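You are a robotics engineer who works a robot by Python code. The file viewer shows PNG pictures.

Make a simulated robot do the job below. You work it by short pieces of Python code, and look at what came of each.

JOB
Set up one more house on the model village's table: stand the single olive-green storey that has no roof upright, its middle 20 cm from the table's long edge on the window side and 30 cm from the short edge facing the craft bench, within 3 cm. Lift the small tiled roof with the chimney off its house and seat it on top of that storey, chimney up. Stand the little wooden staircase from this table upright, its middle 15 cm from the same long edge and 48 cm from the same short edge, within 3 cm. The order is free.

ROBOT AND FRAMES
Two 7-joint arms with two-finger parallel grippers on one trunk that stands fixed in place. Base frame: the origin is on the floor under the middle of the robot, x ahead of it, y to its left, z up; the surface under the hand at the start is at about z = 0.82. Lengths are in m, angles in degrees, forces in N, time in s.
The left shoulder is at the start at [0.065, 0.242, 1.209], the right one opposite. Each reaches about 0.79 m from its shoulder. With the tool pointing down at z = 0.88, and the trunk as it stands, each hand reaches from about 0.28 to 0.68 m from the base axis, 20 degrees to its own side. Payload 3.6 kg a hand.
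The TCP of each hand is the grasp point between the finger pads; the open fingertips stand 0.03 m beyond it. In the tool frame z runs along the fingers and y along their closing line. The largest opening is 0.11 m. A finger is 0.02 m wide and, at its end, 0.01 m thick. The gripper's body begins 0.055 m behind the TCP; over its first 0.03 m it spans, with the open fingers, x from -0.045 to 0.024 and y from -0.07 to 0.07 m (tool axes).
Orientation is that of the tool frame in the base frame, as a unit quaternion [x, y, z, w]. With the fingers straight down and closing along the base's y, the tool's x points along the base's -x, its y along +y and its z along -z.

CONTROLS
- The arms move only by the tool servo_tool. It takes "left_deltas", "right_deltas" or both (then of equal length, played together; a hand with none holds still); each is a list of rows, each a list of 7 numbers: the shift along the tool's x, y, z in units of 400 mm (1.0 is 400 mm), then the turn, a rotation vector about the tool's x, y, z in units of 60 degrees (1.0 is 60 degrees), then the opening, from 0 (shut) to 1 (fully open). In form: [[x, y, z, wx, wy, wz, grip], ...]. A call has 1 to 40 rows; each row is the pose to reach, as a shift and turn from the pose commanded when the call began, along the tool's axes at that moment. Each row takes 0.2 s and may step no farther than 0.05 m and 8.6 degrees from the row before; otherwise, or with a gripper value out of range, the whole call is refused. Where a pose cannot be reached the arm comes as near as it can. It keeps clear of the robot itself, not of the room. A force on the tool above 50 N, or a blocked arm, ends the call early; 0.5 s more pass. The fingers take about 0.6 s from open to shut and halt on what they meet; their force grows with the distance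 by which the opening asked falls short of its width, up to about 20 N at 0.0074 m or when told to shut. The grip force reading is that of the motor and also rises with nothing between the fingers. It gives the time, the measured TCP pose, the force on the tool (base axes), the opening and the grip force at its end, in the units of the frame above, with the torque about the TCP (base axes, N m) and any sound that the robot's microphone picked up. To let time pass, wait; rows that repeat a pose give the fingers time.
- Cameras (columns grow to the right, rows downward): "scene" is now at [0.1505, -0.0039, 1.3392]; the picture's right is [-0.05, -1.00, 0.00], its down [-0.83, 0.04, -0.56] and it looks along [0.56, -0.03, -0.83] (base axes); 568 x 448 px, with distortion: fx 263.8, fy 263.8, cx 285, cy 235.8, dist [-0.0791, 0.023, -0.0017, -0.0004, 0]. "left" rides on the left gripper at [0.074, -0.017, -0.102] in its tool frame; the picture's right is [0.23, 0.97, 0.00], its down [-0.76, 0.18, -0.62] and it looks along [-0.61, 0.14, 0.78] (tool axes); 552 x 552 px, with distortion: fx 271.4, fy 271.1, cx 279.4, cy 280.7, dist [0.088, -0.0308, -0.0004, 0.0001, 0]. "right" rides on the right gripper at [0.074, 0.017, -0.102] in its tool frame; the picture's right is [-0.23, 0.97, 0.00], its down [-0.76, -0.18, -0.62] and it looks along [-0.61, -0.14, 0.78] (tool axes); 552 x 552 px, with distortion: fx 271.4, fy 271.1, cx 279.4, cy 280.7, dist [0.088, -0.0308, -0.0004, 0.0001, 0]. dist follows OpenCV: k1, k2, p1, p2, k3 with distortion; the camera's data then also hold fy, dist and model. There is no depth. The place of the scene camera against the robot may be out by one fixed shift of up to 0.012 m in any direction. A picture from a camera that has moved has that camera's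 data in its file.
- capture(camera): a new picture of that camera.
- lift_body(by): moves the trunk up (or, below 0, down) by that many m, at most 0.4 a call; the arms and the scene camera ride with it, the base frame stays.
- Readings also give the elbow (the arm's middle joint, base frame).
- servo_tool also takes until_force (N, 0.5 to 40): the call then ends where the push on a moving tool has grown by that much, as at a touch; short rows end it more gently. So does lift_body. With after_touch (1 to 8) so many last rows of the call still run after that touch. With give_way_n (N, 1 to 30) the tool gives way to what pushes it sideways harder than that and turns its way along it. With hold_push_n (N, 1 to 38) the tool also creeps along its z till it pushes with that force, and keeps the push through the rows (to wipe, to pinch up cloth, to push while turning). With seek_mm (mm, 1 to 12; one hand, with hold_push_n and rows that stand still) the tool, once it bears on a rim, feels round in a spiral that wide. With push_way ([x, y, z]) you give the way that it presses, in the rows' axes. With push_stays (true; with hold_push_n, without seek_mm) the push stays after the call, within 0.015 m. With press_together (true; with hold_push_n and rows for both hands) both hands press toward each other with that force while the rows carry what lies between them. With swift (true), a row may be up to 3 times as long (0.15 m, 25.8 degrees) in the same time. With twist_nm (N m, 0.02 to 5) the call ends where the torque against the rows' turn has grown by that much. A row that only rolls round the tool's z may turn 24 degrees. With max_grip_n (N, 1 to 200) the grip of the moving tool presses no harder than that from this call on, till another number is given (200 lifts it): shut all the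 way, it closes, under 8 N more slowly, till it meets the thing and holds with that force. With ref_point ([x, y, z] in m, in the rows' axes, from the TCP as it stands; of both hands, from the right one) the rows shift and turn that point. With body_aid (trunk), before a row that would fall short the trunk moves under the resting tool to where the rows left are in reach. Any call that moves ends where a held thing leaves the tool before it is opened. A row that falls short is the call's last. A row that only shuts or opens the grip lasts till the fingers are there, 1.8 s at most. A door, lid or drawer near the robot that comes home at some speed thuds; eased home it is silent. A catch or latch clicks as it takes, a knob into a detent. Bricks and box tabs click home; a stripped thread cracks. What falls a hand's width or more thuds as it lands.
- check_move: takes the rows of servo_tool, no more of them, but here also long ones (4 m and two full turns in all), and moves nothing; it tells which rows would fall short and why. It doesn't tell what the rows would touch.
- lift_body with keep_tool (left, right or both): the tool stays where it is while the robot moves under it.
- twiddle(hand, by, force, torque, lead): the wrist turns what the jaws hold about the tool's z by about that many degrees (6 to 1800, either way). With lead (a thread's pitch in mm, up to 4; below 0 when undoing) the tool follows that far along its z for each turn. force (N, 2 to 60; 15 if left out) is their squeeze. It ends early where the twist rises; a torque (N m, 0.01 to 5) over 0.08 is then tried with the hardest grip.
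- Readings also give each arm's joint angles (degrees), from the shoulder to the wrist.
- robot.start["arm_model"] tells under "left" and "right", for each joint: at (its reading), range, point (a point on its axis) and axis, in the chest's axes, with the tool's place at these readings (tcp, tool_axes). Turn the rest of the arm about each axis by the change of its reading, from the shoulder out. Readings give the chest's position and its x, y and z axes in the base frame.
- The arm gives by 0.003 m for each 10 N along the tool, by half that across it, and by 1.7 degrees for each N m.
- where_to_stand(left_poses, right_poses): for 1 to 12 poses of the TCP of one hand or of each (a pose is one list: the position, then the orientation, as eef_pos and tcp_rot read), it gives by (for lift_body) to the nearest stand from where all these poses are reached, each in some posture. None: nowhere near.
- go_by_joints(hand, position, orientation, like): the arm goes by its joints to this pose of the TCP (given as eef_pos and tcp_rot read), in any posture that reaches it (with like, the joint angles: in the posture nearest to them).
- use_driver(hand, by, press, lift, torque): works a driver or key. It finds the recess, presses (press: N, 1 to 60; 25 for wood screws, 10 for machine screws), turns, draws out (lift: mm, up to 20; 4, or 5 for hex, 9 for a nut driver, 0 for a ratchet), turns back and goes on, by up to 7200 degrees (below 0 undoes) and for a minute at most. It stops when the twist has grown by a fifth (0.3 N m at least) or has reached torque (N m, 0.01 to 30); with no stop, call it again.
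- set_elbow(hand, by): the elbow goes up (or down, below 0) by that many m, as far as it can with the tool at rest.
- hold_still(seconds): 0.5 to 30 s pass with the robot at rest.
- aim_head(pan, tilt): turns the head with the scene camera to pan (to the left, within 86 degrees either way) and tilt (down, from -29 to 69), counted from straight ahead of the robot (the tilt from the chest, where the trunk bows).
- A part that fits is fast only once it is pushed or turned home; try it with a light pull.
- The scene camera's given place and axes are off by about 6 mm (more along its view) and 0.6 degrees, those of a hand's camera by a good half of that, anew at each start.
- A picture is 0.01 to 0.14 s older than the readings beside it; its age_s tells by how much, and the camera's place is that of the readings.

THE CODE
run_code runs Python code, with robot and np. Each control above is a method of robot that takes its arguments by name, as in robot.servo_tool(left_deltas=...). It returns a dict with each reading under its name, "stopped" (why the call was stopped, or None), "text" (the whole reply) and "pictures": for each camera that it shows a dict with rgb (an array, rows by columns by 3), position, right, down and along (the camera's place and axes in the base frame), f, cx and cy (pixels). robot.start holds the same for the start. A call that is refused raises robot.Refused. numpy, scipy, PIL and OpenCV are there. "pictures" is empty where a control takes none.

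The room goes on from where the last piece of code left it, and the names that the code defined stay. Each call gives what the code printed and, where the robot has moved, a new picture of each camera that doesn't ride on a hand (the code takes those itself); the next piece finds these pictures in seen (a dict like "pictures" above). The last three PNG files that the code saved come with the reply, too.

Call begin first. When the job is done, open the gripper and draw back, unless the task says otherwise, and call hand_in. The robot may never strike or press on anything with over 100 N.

Request:
begin()

```text
The code runs in /workdir/runs/start0.
t: 0.0
left_eef_pos: [0.5088, 0.1964, 1.0798]
left_tcp_rot: [-0.001, 1.0, 0.0, -0.001]
left_contact_force: [-0.6, -0.8, -0.3]
left_wrist_torque: [-0.03, -0.04, -0.01]
left_finger_gap: 0.1099
left_grasp_force: 0.1
left_joint angles: [99.6, 39.0, -82.4, 94.8, 135.1, -122.7, 98.6]
left_elbow: [0.3264, 0.418, 1.2243]
right_eef_pos: [0.5447, -0.234, 1.0833]
right_tcp_rot: [0.0, 1.0, -0.001, -0.001]
right_contact_force: [0.0, 0.8, 0.2]
right_wrist_torque: [-0.03, -0.01, -0.03]
right_finger_gap: 0.11
right_grasp_force: 0.1
right_joint angles: [97.9, 39.1, -79.2, 84.8, 134.1, -126.4, 90.3]
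right_elbow: [0.3264, -0.415, 1.2185]
trunk travel left (down, up): [-0.325, 0.438]
chest position: [0.0466, 0.0005, 1.2118]
chest axes: [[0.992, -0.0002, -0.1265], [0.0002, 1.0, 0.0], [0.1265, 0.0, 0.992]]
head pan, tilt: [-2.7, 55.8]
at 0 s; pictures: scene
```

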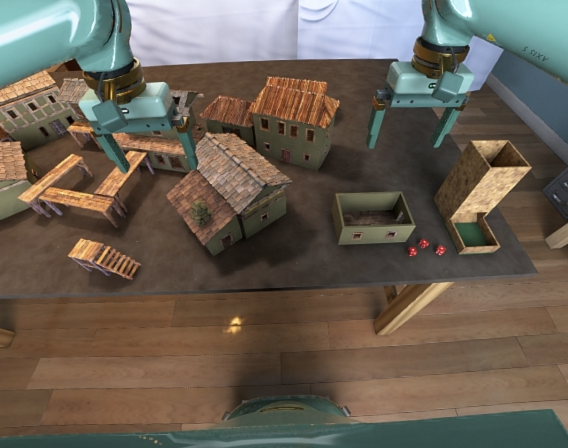

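```python
from PIL import Image
import cv2, json
print(robot.start.keys())
print(robot.start['arm_model'])
def save(p,name,scale=1):
    im=Image.fromarray(p['rgb'])
    if scale!=1: im=im.resize((int(im.width*scale),int(im.height*scale)),Image.LANCZOS)
    im.save(name)
p=robot.start['pictures']['scene']
print({k:v for k,v in p.items() if k!='rgb'})
save(p,'s0.png',2.5)
l=robot.capture(camera='left'); r=robot.capture(camera='right')
print(l['text'])
print({k:v for k,v in l['pictures']['left'].items() if k!='rgb'})
save(l['pictures']['left'],'l0.png',1.7); save(r['pictures']['right'],'r0.png',1.7)
```

```text
dict_keys(['stopped', 'text', 't', 'left_eef_pos', 'left_tcp_rot', 'left_contact_force', 'left_wrist_torque', 'left_finger_gap', 'left_grasp_force', 'left_joint angles', 'left_elbow', 'right_eef_pos', 'right_tcp_rot', 'right_contact_force', 'right_wrist_torque', 'right_finger_gap', 'right_grasp_force', 'right_joint angles', 'right_elbow', 'trunk travel left (down, up)', 'chest position', 'chest axes', 'head pan, tilt', 'pictures', 'arm_model'])
{'left': {'at': [99.64, 38.96, -82.43, 94.77, 135.09, -122.66, 98.61], 'range': [[-66.0, 170.0], [-23.0, 147.0], [-147.0, 147.0], [2.0, 144.0], [-164.0, 164.0], [-164.0, 164.0], [-172.0, 172.0]], 'point': [[0.0192, 0.1737, 0.0002], [0.0192, 0.2417, 0.0002], [0.091, 0.3006, 0.0124], [0.2757, 0.4154, 0.0478], [0.3479, 0.3562, 0.0727], [0.451, 0.1956, 0.1164], [0.458, 0.1956, 0.0619]], 'axis': [[0.0, -1.0, 0.0], [-0.1681, 0.0, 0.9858], [-0.7665, -0.6288, -0.1307], [0.2484, -0.1025, -0.9632], [-0.5265, 0.8204, -0.2231], [-0.9127, 0.1293, 0.3876], [-0.1268, 0.0, 0.9919]], 'slides': [False, False, False, False, False, False, False], 'tcp': [0.4751, 0.1956, -0.072], 'tool_axes': [[-0.9919, -0.0004, -0.1268], [-0.0004, 1.0, -0.0001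], [0.1268, 0.0, -0.9919]]}, 'right': {'at': [97.89, 39.06, -79.21, 84.76, 134.1, -126.37, 90.33], 'range': [[-66.0, 170.0], [-23.0, 147.0], [-147.0, 147.0], [2.0, 144.0], [-164.0, 164.0], [-164.0, 164.0], [-172.0, 172.0]], 'point': [[0.0192, -0.1737, 0.0002], [0.0192, -0.2417, 0.0002], [0.0912, -0.3007, 0.0102], [0.2763, -0.4161, 0.0415], [0.3575, -0.3717, 0.0696], [0.4858, -0.2343, 0.1244], [0.4928, -0.2343, 0.0698]], 'axis': [[0.0, -1.0, 0.0], [0.1379, 0.0, -0.9905], [0.769, -0.6302, 0.107], [-0.2523, -0.1454, 0.9567], [0.6551, 0.7019, 0.2795], [0.9226, 0.0051, -0.3858], [0.1274, -0.001, -0.9919]], 'slides': [False, False, False, False, False, False, False], 'tcp': [0.5099, -0.2344, -0.0641], 'tool_axes': [[-0.9919, -0.0008, -0.1274], [-0.0007, 1.0, -0.0011], [0.1274, -0.001, -0.9919]]}}
{'position': array([ 0.1505, -0.0039,  1.3392]), 'right': array([-0.047 , -0.9989,  0.    ]), 'down': array([-0.8269,  0.0389, -0.561 ]), 'along': array([ 0.5603, -0.0264, -0.8278]), 'f': 263.8, 'cx': 285.0, 'cy': 235.8, 'fy': 263.8, 'dist': array([-0.0791,  0.023 , -0.0017, -0.0004,  0.    ]), 'model': 'radial', 'age_s': 0.09}
taken
{'position': array([0.4359, 0.1786, 1.1817]), 'right': array([-2.284e-01,  9.736e-01, -2.000e-04]), 'down': array([0.7614, 0.1787, 0.6231]), 'along': array([ 0.6067,  0.1422, -0.7822]), 'f': 271.4, 'cx': 279.4, 'cy': 280.7, 'fy': 271.1, 'dist': array([ 0.088 , -0.0308, -0.0004,  0.0001,  0.    ]), 'model': 'radial', 'age_s': 0.099}
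at 0 s; pictures: s0.png, l0.png, r0.png
```

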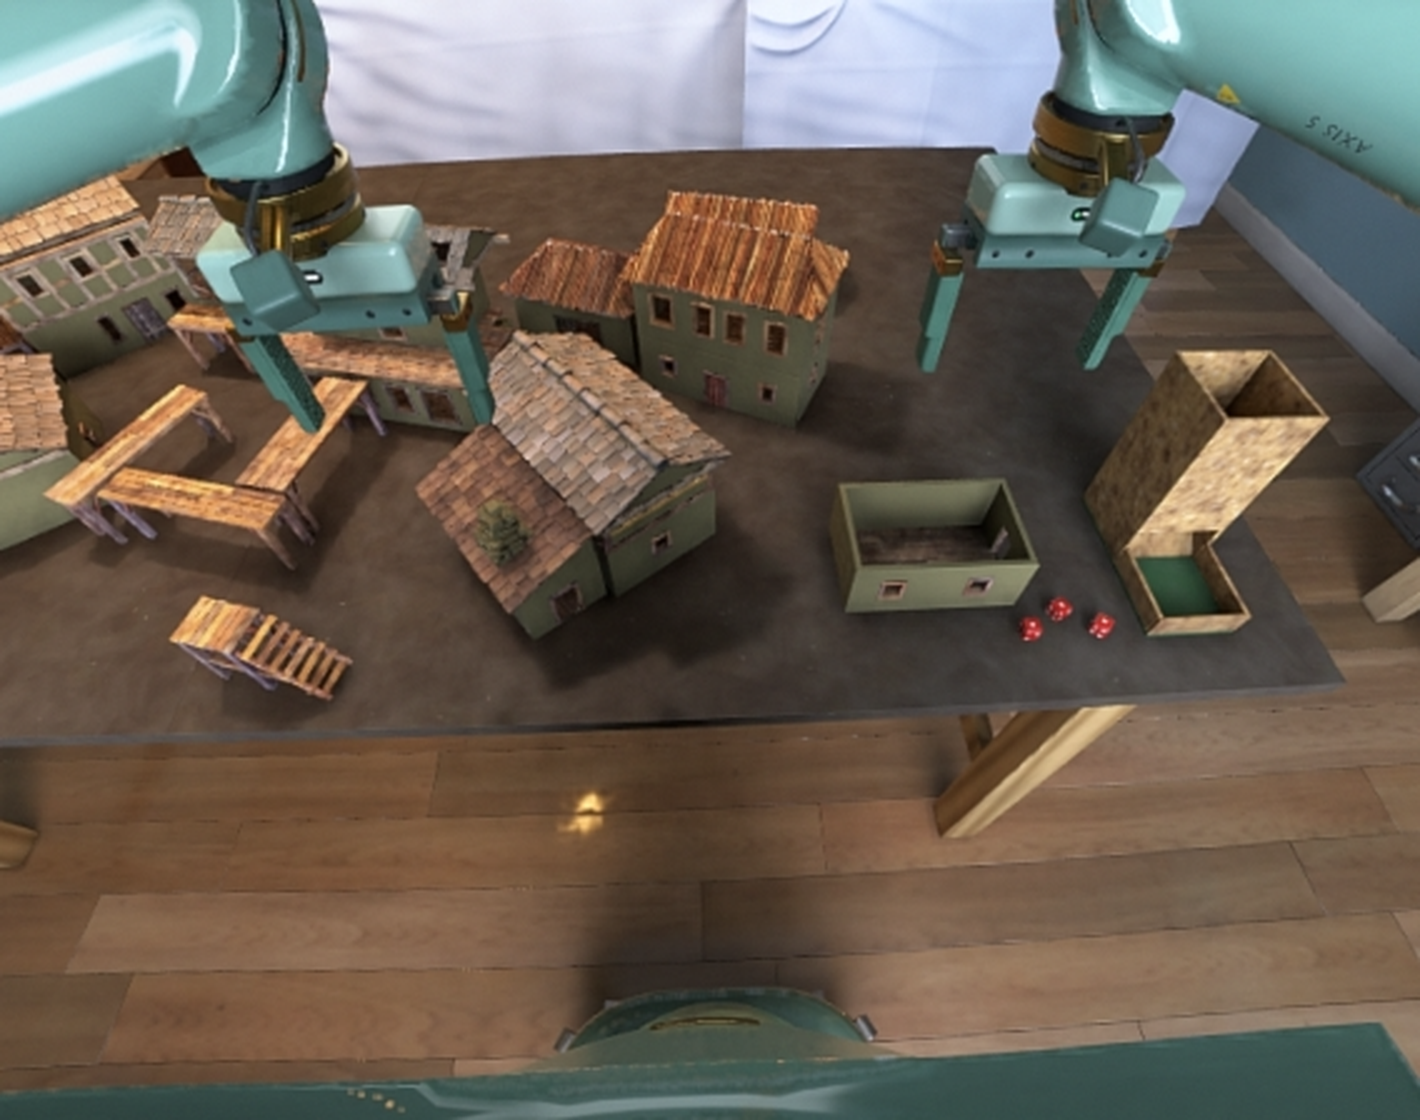

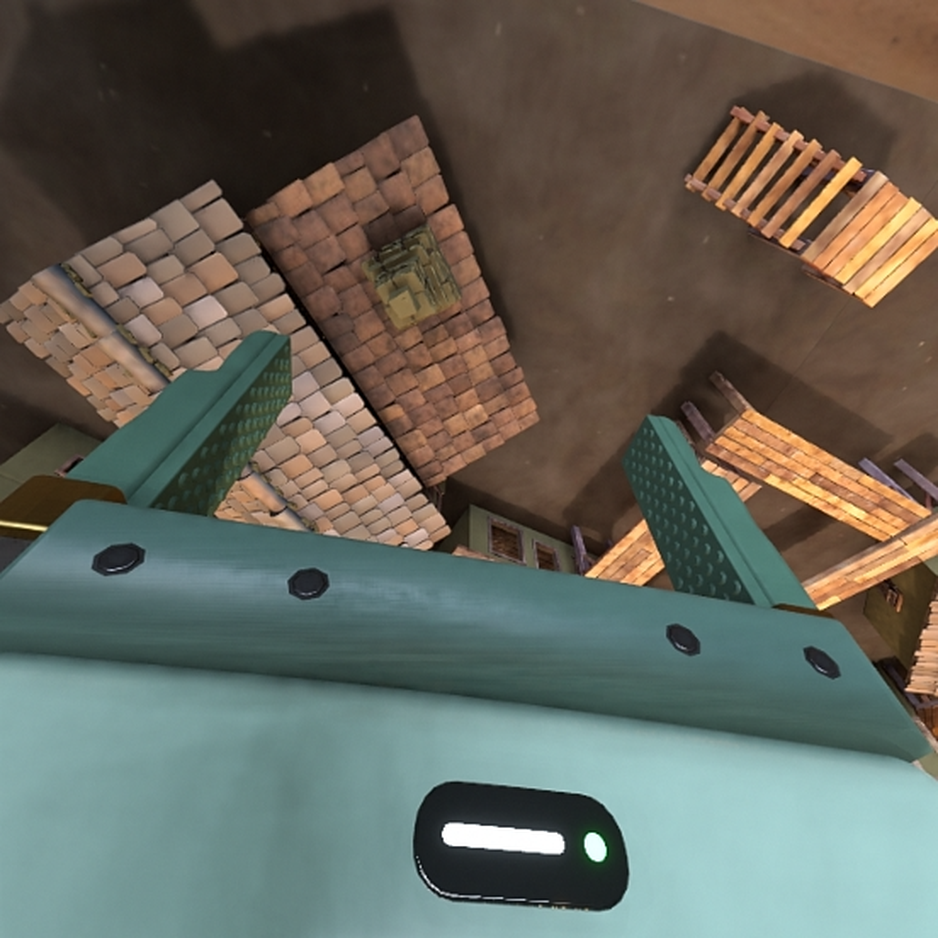

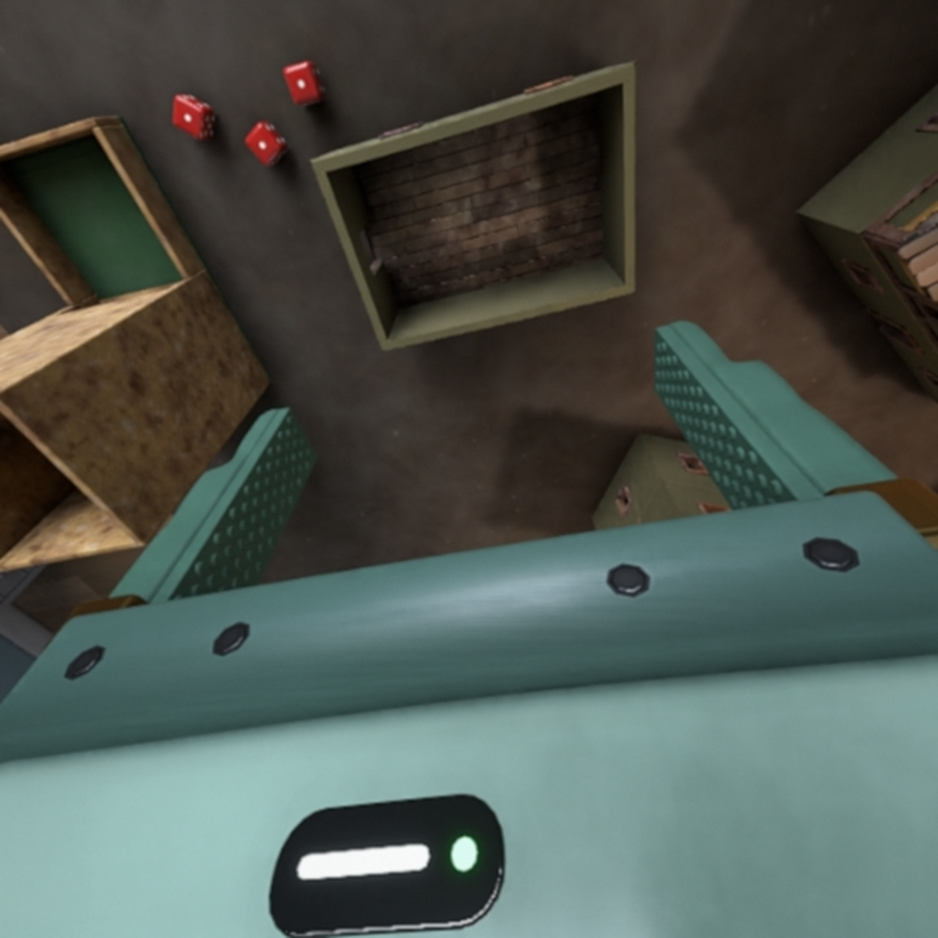

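```python
pics={'s0':robot.start['pictures']['scene'],'l0':l['pictures']['left'],'r0':r['pictures']['right']}
ims=[]
for pan,tilt in [(80,15),(40,15),(0,10),(-40,15),(-80,15),(0,-10)]:
    o=robot.aim_head(pan=pan,tilt=tilt)
    p=robot.capture(camera='scene')['pictures']['scene']
    pics[f'h{pan}_{tilt}']=p
    ims.append(p['rgb'])
Image.fromarray(np.vstack([np.hstack(ims[:3]),np.hstack(ims[3:])])).save('pano.png')
print(o['text'])
```

```text
t: 9.8
left_eef_pos: [0.5091, 0.1964, 1.0798]
left_tcp_rot: [-0.001, 1.0, 0.0, -0.002]
left_contact_force: [-0.4, -0.1, 0.7]
left_wrist_torque: [-0.01, -0.03, 0.0]
left_finger_gap: 0.1099
left_grasp_force: 0.0
left_joint angles: [99.6, 38.9, -82.4, 94.7, 135.1, -122.7, 98.6]
left_elbow: [0.3264, 0.418, 1.2243]
right_eef_pos: [0.545, -0.2338, 1.0831]
right_tcp_rot: [0.0, 1.0, -0.001, -0.001]
right_contact_force: [-0.2, -0.8, -0.1]
right_wrist_torque: [0.02, -0.01, 0.01]
right_finger_gap: 0.11
right_grasp_force: 0.1
right_joint angles: [97.9, 39.0, -79.2, 84.6, 134.1, -126.4, 90.3]
right_elbow: [0.3253, -0.4148, 1.2162]
trunk travel left (down, up): [-0.325, 0.438]
chest position: [0.0466, 0.0005, 1.2118]
chest axes: [[0.992, 0.0, -0.1265], [0.0, 1.0, 0.0], [0.1265, 0.0, 0.992]]
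head pan, tilt: [-0.1, -10.1]
at 10 s; pictures: scene, pano.png
```

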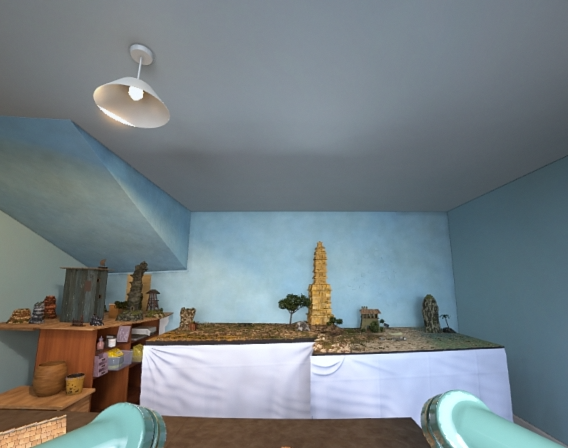

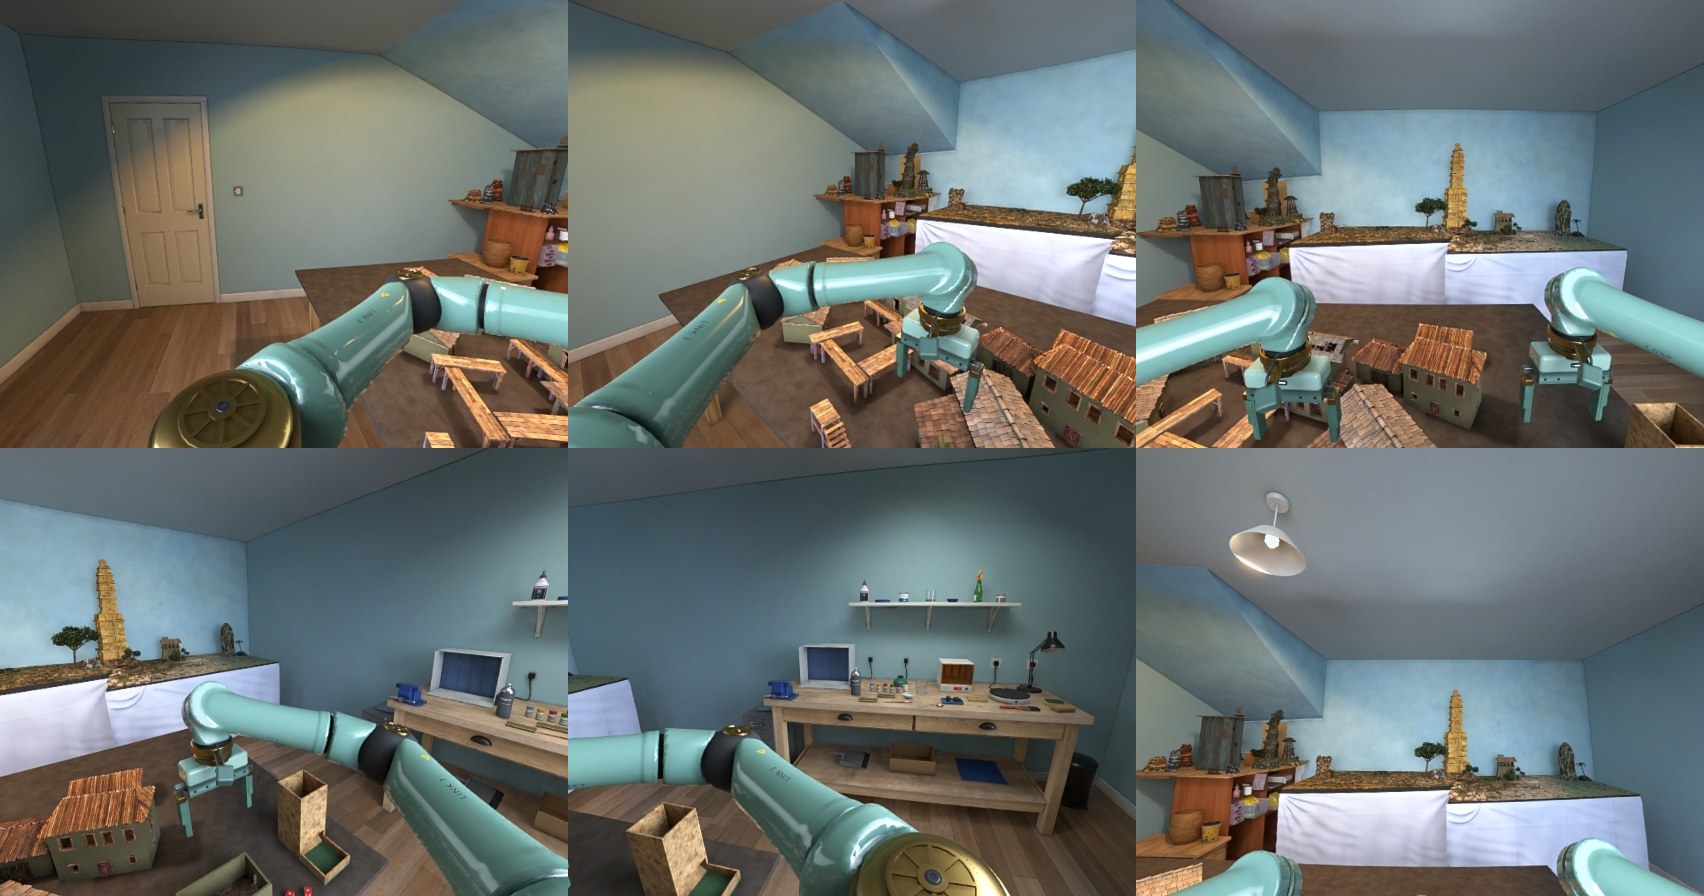

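```python
from scipy.spatial.transform import Rotation as Rot
def Kd(p):
    return np.array([[p['f'],0,p['cx']],[0,p.get('fy',p['f']),p['cy']],[0,0,1.]]), np.array(p['dist'],float)
def Rc(p):
    M=np.array([p['right'],p['down'],p['along']]).T
    U,S,Vt=np.linalg.svd(M); return U@Vt
def ray(p,uv):
    K,d=Kd(p)
    n=cv2.undistortPointsIter(np.array([[uv]],float),K,d,None,None,(cv2.TERM_CRITERIA_COUNT|cv2.TERM_CRITERIA_EPS,100,1e-10))[0,0]
    v=Rc(p)@np.array([n[0],n[1],1]); return np.array(p['position']),v/np.linalg.norm(v)
def onz(p,uv,z):
    o,v=ray(p,uv); return o+v*(z-o[2])/v[2]
def proj(p,X):
    K,d=Kd(p); X=np.atleast_2d(np.array(X,float))
    c=(X-np.array(p['position']))@Rc(p)
    return cv2.projectPoints(c,np.zeros(3),np.zeros(3),K,d)[0][:,0]
def tri(*obs):
    A=np.zeros((3,3));b=np.zeros(3);rs=[]
    for p,uv in obs:
        o,v=ray(p,uv);M=np.eye(3)-np.outer(v,v);A+=M;b+=M@o;rs.append((o,M))
    X=np.linalg.solve(A,b)
    return X,[round(float(np.linalg.norm(M@(X-o))),4) for o,M in rs]
def cap(c,name=None):
    p=robot.capture(camera=c)['pictures'][c]
    if name: pics[name]=p
    return p
def crop(p,box,name,scale=4,grid=20):
    from PIL import ImageDraw
    x0,y0,x1,y1=box
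    im=Image.fromarray(p['rgb']).crop(box).resize((int((x1-x0)*scale),int((y1-y0)*scale)),Image.BICUBIC)
    d=ImageDraw.Draw(im)
    if grid:
        for x in range((x0//grid+1)*grid,x1,grid):
            X=(x-x0+.5)*scale; d.line([(X,0),(X,8)],fill=(255,255,0)); d.text((X+2,8),str(x),fill=(255,255,0))
        for y in range((y0//grid+1)*grid,y1,grid):
            Y=(y-y0+.5)*scale; d.line([(0,Y),(8,Y)],fill=(255,255,0)); d.text((10,Y-5),str(y),fill=(255,255,0))
    if name: im.save(name)
    return im
np.set_printoptions(precision=4,suppress=True)
ims=[]
for pan,tilt in [(86,0),(-86,0)]:
    robot.aim_head(pan=pan,tilt=tilt); ims.append(cap('scene')['rgb'])
Image.fromarray(np.hstack(ims)).save('pano.png')
robot.aim_head(pan=-35,tilt=55); save(cap('scene','sR'),'sR.png',2)
robot.aim_head(pan=30,tilt=55); save(cap('scene','sL'),'sL.png',2)
robot.aim_head(pan=0,tilt=55)
s0=pics['s0']
for uv in [(0,745),(300,736),(600,724),(900,707),(1200,690),(1343,682),(1250,537),(1130,345),(995,149),(745,150),(400,165)]:
    print(uv,onz(s0,(uv[0]/2.5-.5,uv[1]/2.5-.5),0.82))
# dice
for a,b in [((1031,625),(301,84)),((1060,605),(263,144)),((1102,622),(188,118))]:
    print(tri((s0,np.array(a)/2.5-.5),(pics['r0'],np.array(b)/1.7-.5)))
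for a,b in [((838,484),(634,292)),((1005,479),(385,349)),((1039,565),(311,161)),((853,568),(634,62))]:
    print(tri((s0,np.array(a)/2.5-.5),(pics['r0'],np.array(b)/1.7-.5)))
```

```text
(0, 745) [0.3677 0.6064 0.82  ]
(300, 736) [0.3688 0.3383 0.82  ]
(600, 724) [0.3712 0.0815 0.82  ]
(900, 707) [ 0.3741 -0.1742  0.82  ]
(1200, 690) [ 0.3734 -0.4507  0.82  ]
(1343, 682) [ 0.3724 -0.5929  0.82  ]
(1250, 537) [ 0.5428 -0.5901  0.82  ]
(1130, 345) [ 0.8714 -0.5955  0.82  ]
(995, 149) [ 1.4781 -0.5964  0.82  ]
(745, 150) [ 1.4753 -0.124   0.82  ]
(400, 165) [1.4629 0.5062 0.82  ]
(array([ 0.4454, -0.3127,  0.8258]), [0.0012, 0.0012])
(array([ 0.4655, -0.348 ,  0.8261]), [0.0012, 0.0012])
(array([ 0.4455, -0.3843,  0.8249]), [0.0021, 0.0021])
(array([ 0.5837, -0.1419,  0.8766]), [0.0024, 0.0024])
(array([ 0.5852, -0.3098,  0.8733]), [0.0012, 0.0012])
(array([ 0.4777, -0.3091,  0.8759]), [0.0004, 0.0004])
(array([ 0.478 , -0.1403,  0.8809]), [0.0009, 0.0009])
at 20 s; pictures: scene, pano.png, sR.png, sL.png
```

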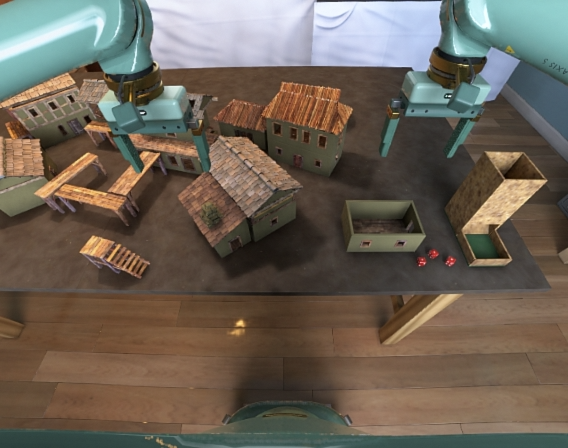

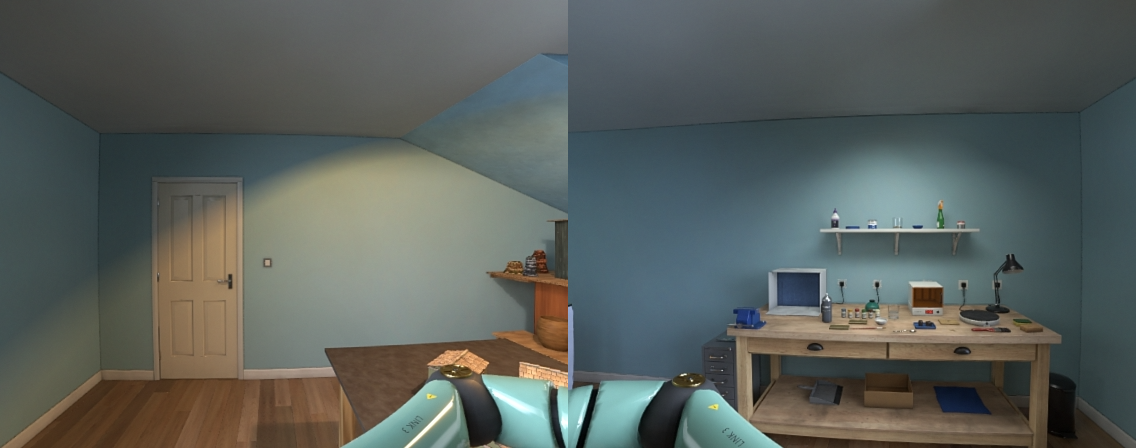

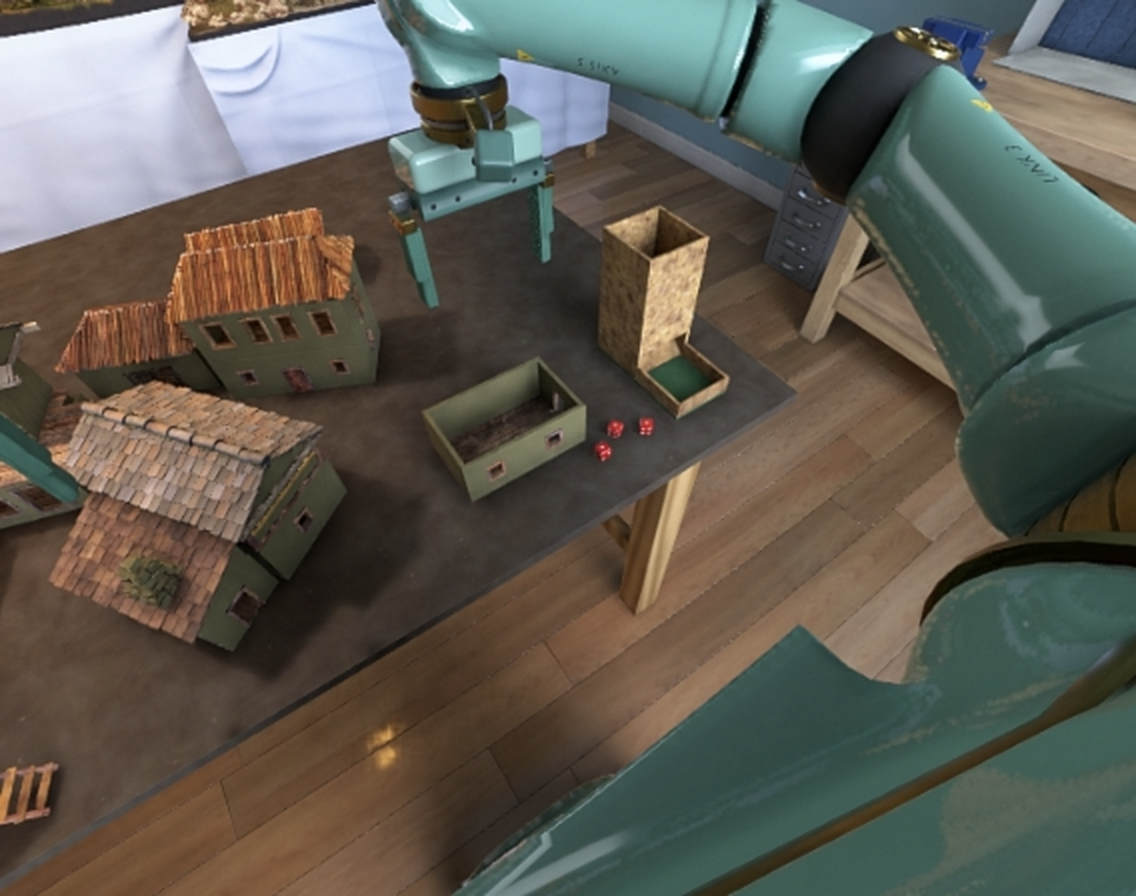

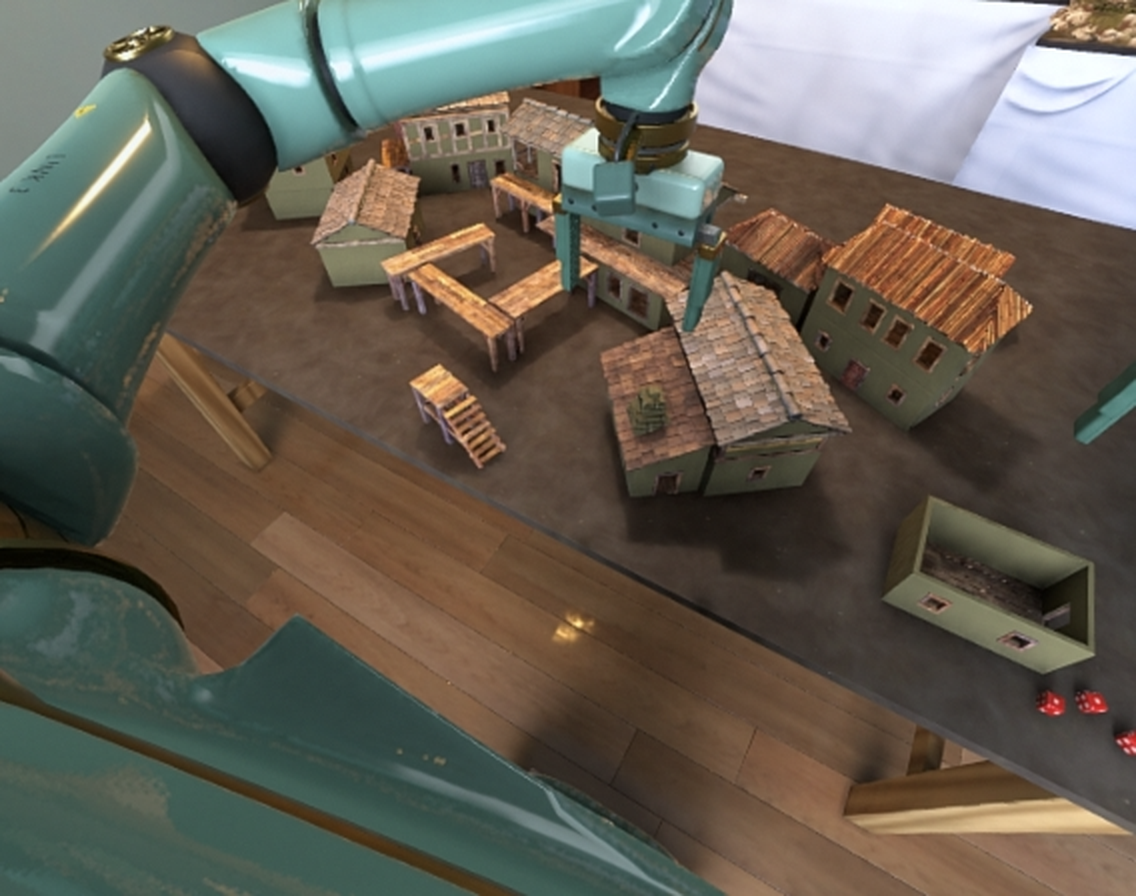

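```python
from scipy.spatial.transform import Slerp
state={'last':robot.hold_still(seconds=0.5)}
grip={'left':1.0,'right':1.0}
def upd(o): state['last']=o; return o
def pose(h):
    o=state['last']; return np.array(o[h+'_eef_pos'],float),Rot.from_quat(o[h+'_tcp_rot'])
R0=Rot.from_quat([0,1,0,0])
def down(yaw=0,pitch=0,roll=0):
    # yaw about base z; pitch>0 : fingers lean toward yawed +x ; roll>0: fingers lean toward yawed +y
    return Rot.from_euler('z',yaw,degrees=True)*Rot.from_euler('y',-pitch,degrees=True)*Rot.from_euler('x',roll,degrees=True)*R0
def rows_to(h,P,R=None,g=None,step=0.03,astep=6,n=None,ease=True):
    p0,r0=pose(h); P=np.array(P,float)
    if R is None: R=r0
    d=r0.inv().apply(P-p0); w=(r0.inv()*R).as_rotvec(degrees=True)
    if g is None: g=grip[h]
    k=1.5 if ease else 1
    if n is None: n=max(1,int(np.ceil(k*max(np.linalg.norm(d)/step,np.linalg.norm(w)/astep))))
    n=min(n,40)
    rows=[]
    for i in range(1,n+1):
        s=i/n
        if ease: s=3*s*s-2*s**3
        rows.append([*(d*s/0.4),*(w*s/60),g])
    return [[float(x) for x in r] for r in rows]
def brief(o,h):
    r=Rot.from_quat(o[h+'_tcp_rot'])
    print(h,'t',o['t'],'pos',np.array(o[h+'_eef_pos']),'z',r.apply([0,0,1]).round(3),'y',r.apply([0,1,0]).round(3),'F',o[h+'_contact_force'],'T',o[h+'_wrist_torque'],'gap',o[h+'_finger_gap'],'gf',o[h+'_grasp_force'],'stopped',o['stopped'])
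    for line in o['text'].split('\n'):
        key=line.split(':')[0]
        if not (key.startswith('left_') or key.startswith('right_') or key in('t','trunk travel left (down, up)','chest position','chest axes','head pan, tilt')): print('   >>',line)
def move(h,P,R=None,g=None,step=0.03,astep=6,n=None,ease=True,**kw):
    rows=rows_to(h,P,R,g,step,astep,n,ease)
    if g is not None: grip[h]=g
    o=upd(robot.servo_tool(**{h+'_deltas':rows},**kw)); brief(o,h); return o
def chk(h,P,R=None):
    o=robot.check_move(**{h+'_deltas':rows_to(h,P,R)}); print(o['text']); return o
def setgrip(h,g,n=1,**kw):
    grip[h]=g
    o=upd(robot.servo_tool(**{h+'_deltas':[[0,0,0,0,0,0,g]]*n},**kw)); brief(o,h); return o
print(state['last']['left_eef_pos'],state['last']['left_tcp_rot'])
l0=pics['l0']
for a,b in [((415,490),(538,420)),((510,612),(416,115)),((592,533),(247,214)),((489,425),(424,489)),((497,520),(405,295)),((170,640),(940,215)),((200,597),(873,306)),((330,699),(736,107)),((352,660),(686,183)),((730,456),(0,310)),((598,534),(215,180))]:
    print(a,tri((s0,np.array(a)/2.5-.5),(l0,np.array(b)/1.7-.5)))
chk('left',[0.46,0.12,1.08],down(0))
chk('right',[0.46,-0.40,1.12],down(0))
```

```text
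[0.5091, 0.1964, 1.0798] [-0.001, 1.0, 0.0, -0.002]
(415, 490) (array([0.6192, 0.2762, 0.8515]), [0.0018, 0.0018])
(510, 612) (array([0.4499, 0.1515, 0.8776]), [0.0007, 0.0007])
(592, 533) (array([0.5048, 0.0797, 0.9123]), [0.0025, 0.0025])
(489, 425) (array([0.6744, 0.196 , 0.8909]), [0.0071, 0.0071])
(497, 520) (array([0.5237, 0.1613, 0.912 ]), [0.0033, 0.0033])
(170, 640) (array([0.431 , 0.4371, 0.8823]), [0.0009, 0.0009])
(200, 597) (array([0.4819, 0.4421, 0.8727]), [0.0048, 0.0048])
(330, 699) (array([0.4082, 0.3319, 0.808 ]), [0.003, 0.003])
(352, 660) (array([0.4495, 0.3239, 0.8042]), [0.0032, 0.0032])
(730, 456) (array([ 0.5771, -0.0397,  0.9268]), [0.0039, 0.0039])
(598, 534) (array([0.4911, 0.0722, 0.9268]), [0.002, 0.002])
every row is in reach
every row is in reach
at 20 s; pictures: scene
```

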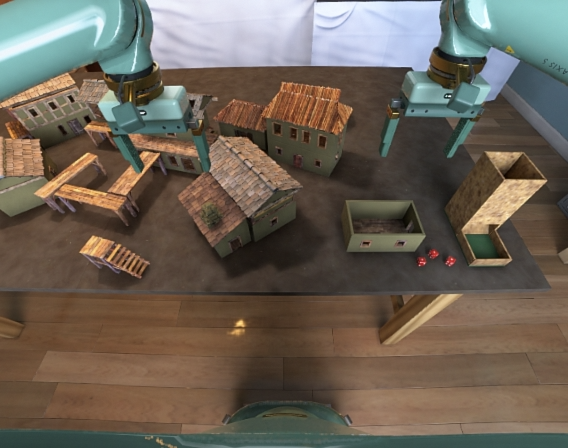

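```python
print(tri((s0,np.array((1176,352))/2.5-.5),(pics['r0'],np.array((140,544))/1.7-.5)))
move('left',[0.42,0.14,1.04],down(0,-10)); save(cap('left','l1'),'a.png',2)
move('right',[0.42,-0.30,1.10],down(0,-10)); save(cap('right','r1'),'b.png',2)
move('left',[0.42,0.36,1.02],down(0,-15)); save(cap('left','l2'),'c.png',2)
```

```text
(array([ 0.6154, -0.4356,  1.0003]), [0.0043, 0.0043])
left t 21.7 pos [0.4185 0.1402 1.0402] z [-0.169  0.002 -0.986] y [0.    1.    0.002] F [0.1, 0.3, -0.5] T [0.0, 0.01, -0.01] gap 0.1099 gf 0.0 stopped None
   >> left joints allow a turn about the tool's z of: [320.0, -100.0]
right t 23.7 pos [ 0.4205 -0.3007  1.1016] z [-0.169  0.002 -0.986] y [0.    1.    0.002] F [0.4, -0.8, 0.4] T [-0.03, 0.0, -0.03] gap 0.11 gf 0.0 stopped None
   >> right joints allow a turn about the tool's z of: [100.0, -290.0]
left t 26.3 pos [0.4216 0.3595 1.0187] z [-0.258 -0.004 -0.966] y [ 0.001  1.    -0.004] F [-0.1, 0.6, 0.0] T [0.03, 0.01, 0.02] gap 0.1099 gf 0.1 stopped None
   >> left joints allow a turn about the tool's z of: [280.0, -100.0]
at 26 s; pictures: scene, a.png, b.png, c.png
```

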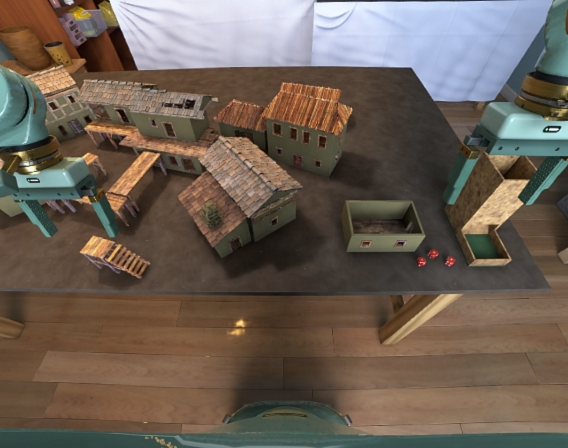

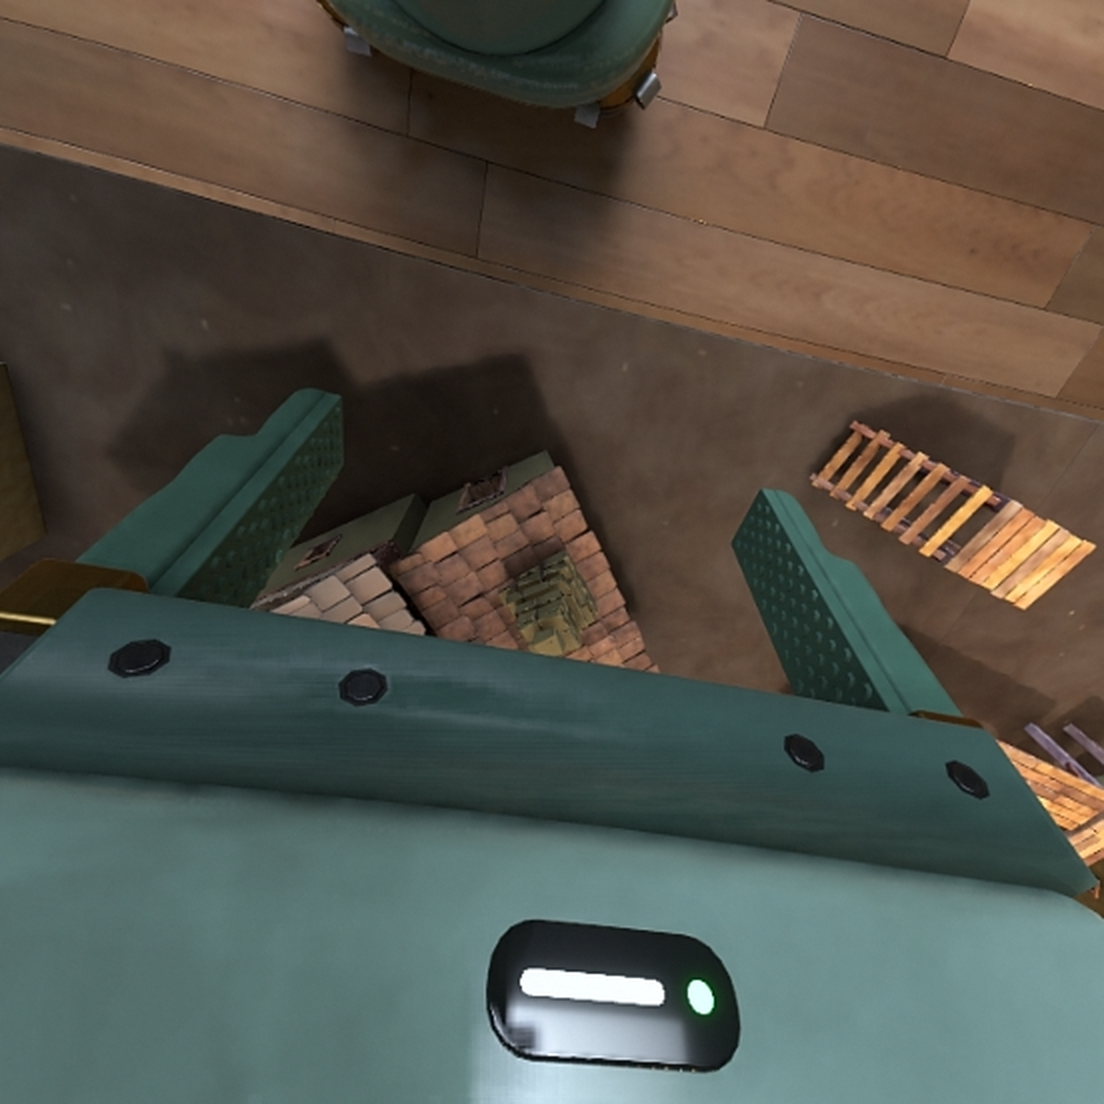

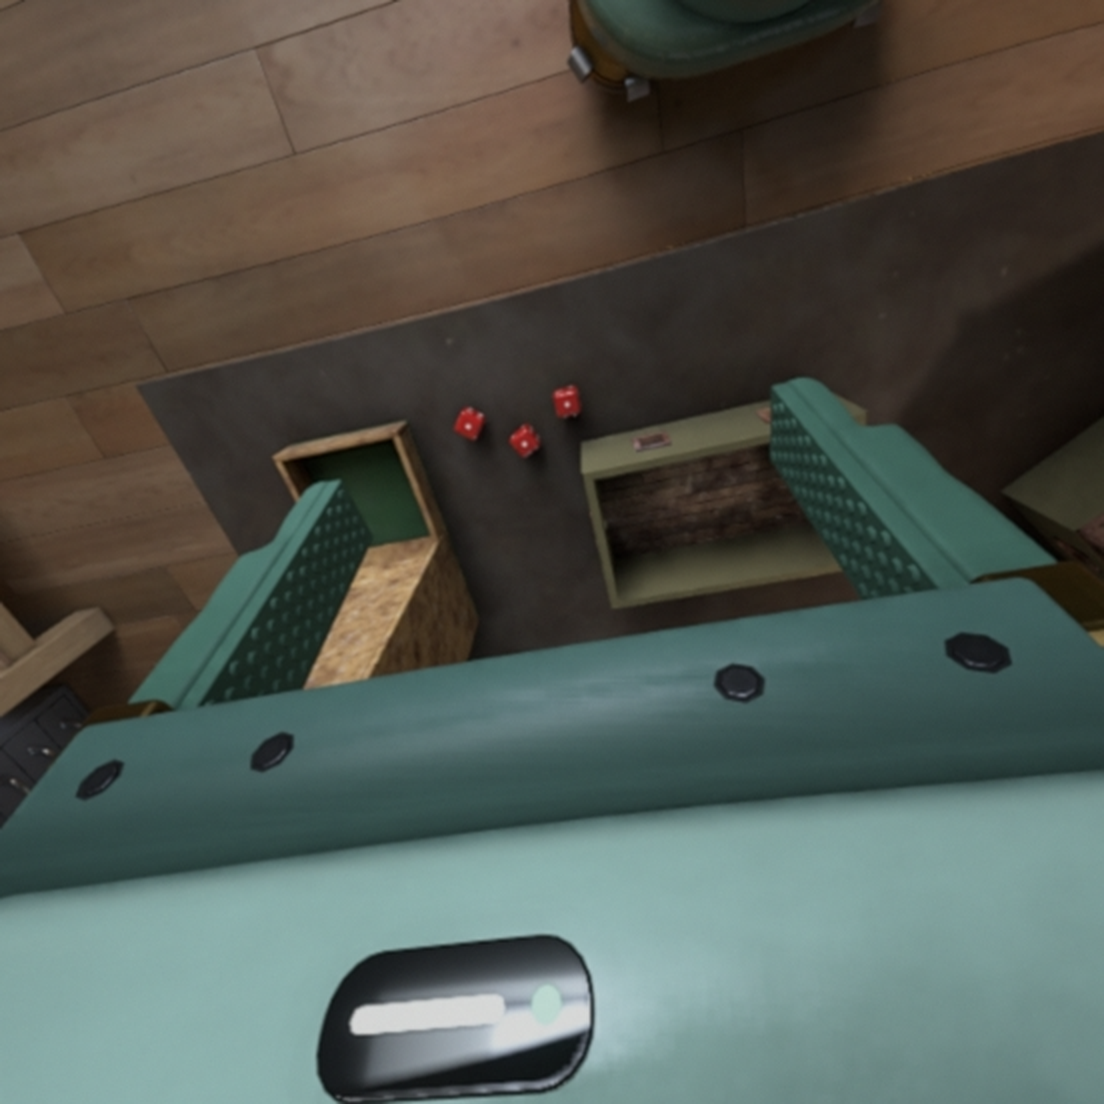

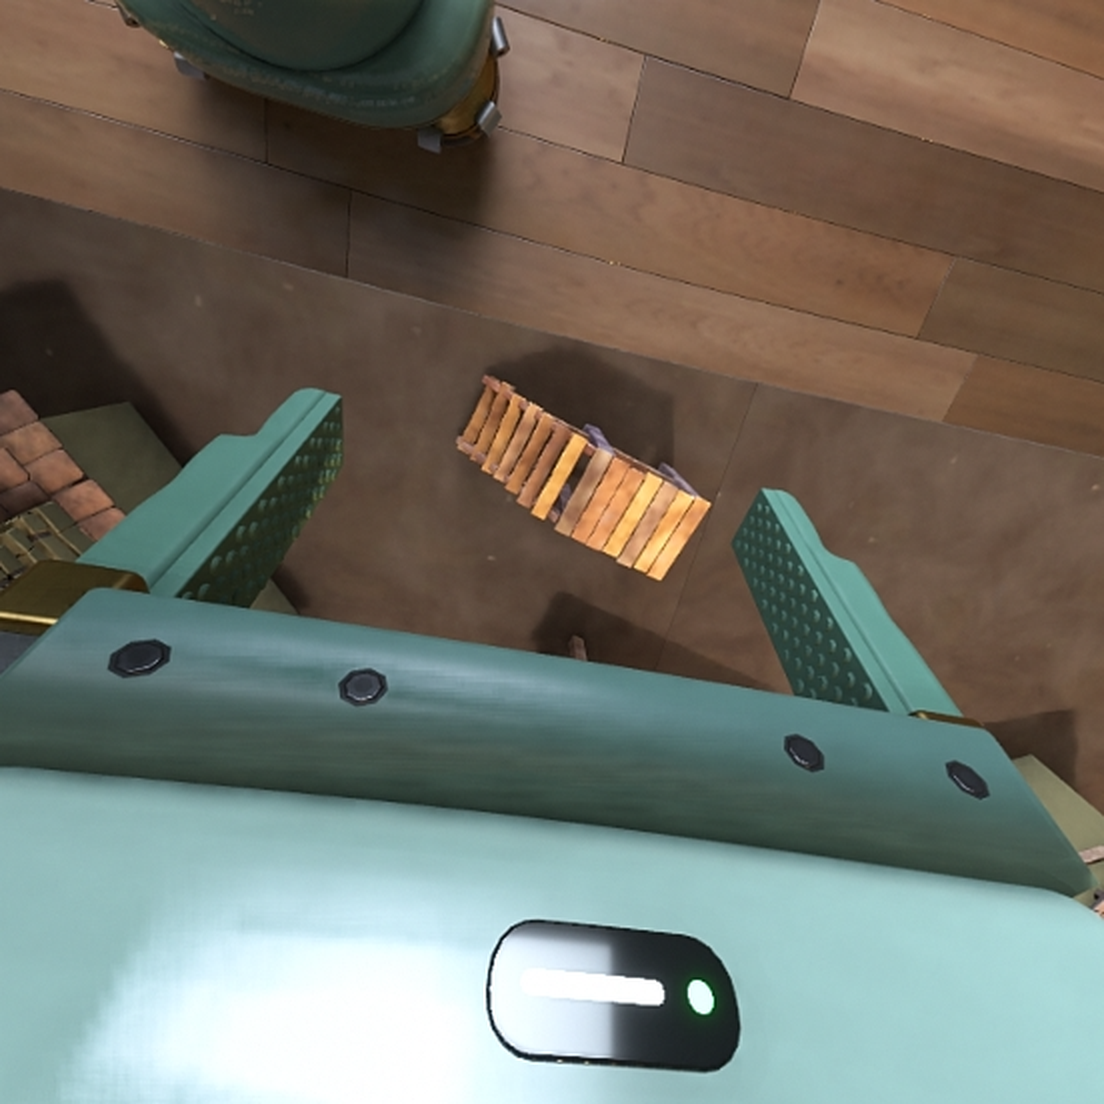

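```python
def U(name,uv,s): return (pics[name],np.array(uv,float)/s-.5)
print('stairs')
print(tri(U('l1',(1096,545),2),U('l2',(711,502),2)))
print(tri(U('l1',(1024,608),2),U('l2',(660,580),2),U('l0',(873,306),1.7)))
print(tri(U('l1',(854,421),2),U('l2',(485,375),2),U('l0',(736,107),1.7)))
print(tri(U('l1',(811,481),2),U('l2',(457,444),2),U('l0',(686,183),1.7)))
print('dice')
for a,b in [((301,84),(567,404)),((263,144),(524,443)),((188,118),(468,426)),((311,161),(581,474)),((385,349),(613,608)),((269,385),(479,620))]:
    print(tri(U('r0',a,1.7),U('r1',b,2)))
print('corner',tri(U('r1',(137,385),2),U('s0',(1343,682),2.5)))
for z in (0.81,0.82):
  print(z)
  for n,uv in [('r1',(137,385)),('r1',(238,555)),('r1',(560,277)),('r1',(1100,133)),('l1',(2,149)),('l1',(550,295)),('l1',(1100,417)),('l2',(2,188)),('l2',(550,333)),('l2',(1100,455))]:
    print(n,uv,onz(*U(n,uv,2),z))
print('roof')
print(tri(U('l1',(559,465),2),U('l0',(416,115),1.7),U('l2',(13,390),2)))
print(tri(U('l1',(391,566),2),U('l0',(247,214),1.7)))
print(tri(U('l1',(548,451),2),U('l2',(130,402),2)))
crop(pics['l0'],(130,50,330,300),'a.png',4)
crop(pics['l1'],(180,210,340,345),'b.png',6)
crop(pics['sL'],(280,120,440,260),'c.png',6)
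```

```text
stairs
(array([0.433 , 0.441 , 0.8936]), [0.0002, 0.0002])
(array([0.4777, 0.4303, 0.8926]), [0.0012, 0.0006, 0.0013])
(array([0.407 , 0.3257, 0.828 ]), [0.0013, 0.0008, 0.0018])
(array([0.446 , 0.3164, 0.83  ]), [0.001, 0.0009, 0.0016])
dice
(array([ 0.446 , -0.3101,  0.8402]), [0.0002, 0.0002])
(array([ 0.4655, -0.3451,  0.8387]), [0.0006, 0.0006])
(array([ 0.446 , -0.38  ,  0.8393]), [0.0003, 0.0003])
(array([ 0.478 , -0.3064,  0.8896]), [0.0012, 0.0012])
(array([ 0.581 , -0.3052,  0.8882]), [0.001, 0.001])
(array([ 0.6097, -0.4249,  0.8312]), [0.001, 0.001])
corner (array([ 0.3781, -0.6108,  0.8056]), [0.0013, 0.0013])
0.81
r1 (137, 385) [ 0.3773 -0.6087  0.81  ]
r1 (238, 555) [ 0.5169 -0.61    0.81  ]
r1 (560, 277) [ 0.3742 -0.2996  0.81  ]
r1 (1100, 133) [0.3778 0.0044 0.81  ]
l1 (2, 149) [ 0.3799 -0.1279  0.81  ]
l1 (550, 295) [0.3791 0.135  0.81  ]
l1 (1100, 417) [0.3763 0.4846 0.81  ]
l2 (2, 188) [0.3788 0.0969 0.81  ]
l2 (550, 333) [0.3797 0.3552 0.81  ]
l2 (1100, 455) [0.3793 0.6973 0.81  ]
0.82
r1 (137, 385) [ 0.3771 -0.6006  0.82  ]
r1 (238, 555) [ 0.5131 -0.6019  0.82  ]
r1 (560, 277) [ 0.374  -0.2992  0.82  ]
r1 (1100, 133) [ 0.3775 -0.0027  0.82  ]
l1 (2, 149) [ 0.3794 -0.1205  0.82  ]
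l1 (550, 295) [0.3786 0.1346 0.82  ]
l1 (1100, 417) [0.3759 0.474  0.82  ]
l2 (2, 188) [0.3787 0.1044 0.82  ]
l2 (550, 333) [0.3796 0.3547 0.82  ]
l2 (1100, 455) [0.3791 0.6864 0.82  ]
roof
(array([0.4481, 0.1519, 0.8916]), [0.0013, 0.0016, 0.0007])
(array([0.5047, 0.0807, 0.9188]), [0.0005, 0.0005])
(array([0.4614, 0.1512, 0.8244]), [0.0002, 0.0002])
at 26 s; pictures: a.png, b.png, c.png
```

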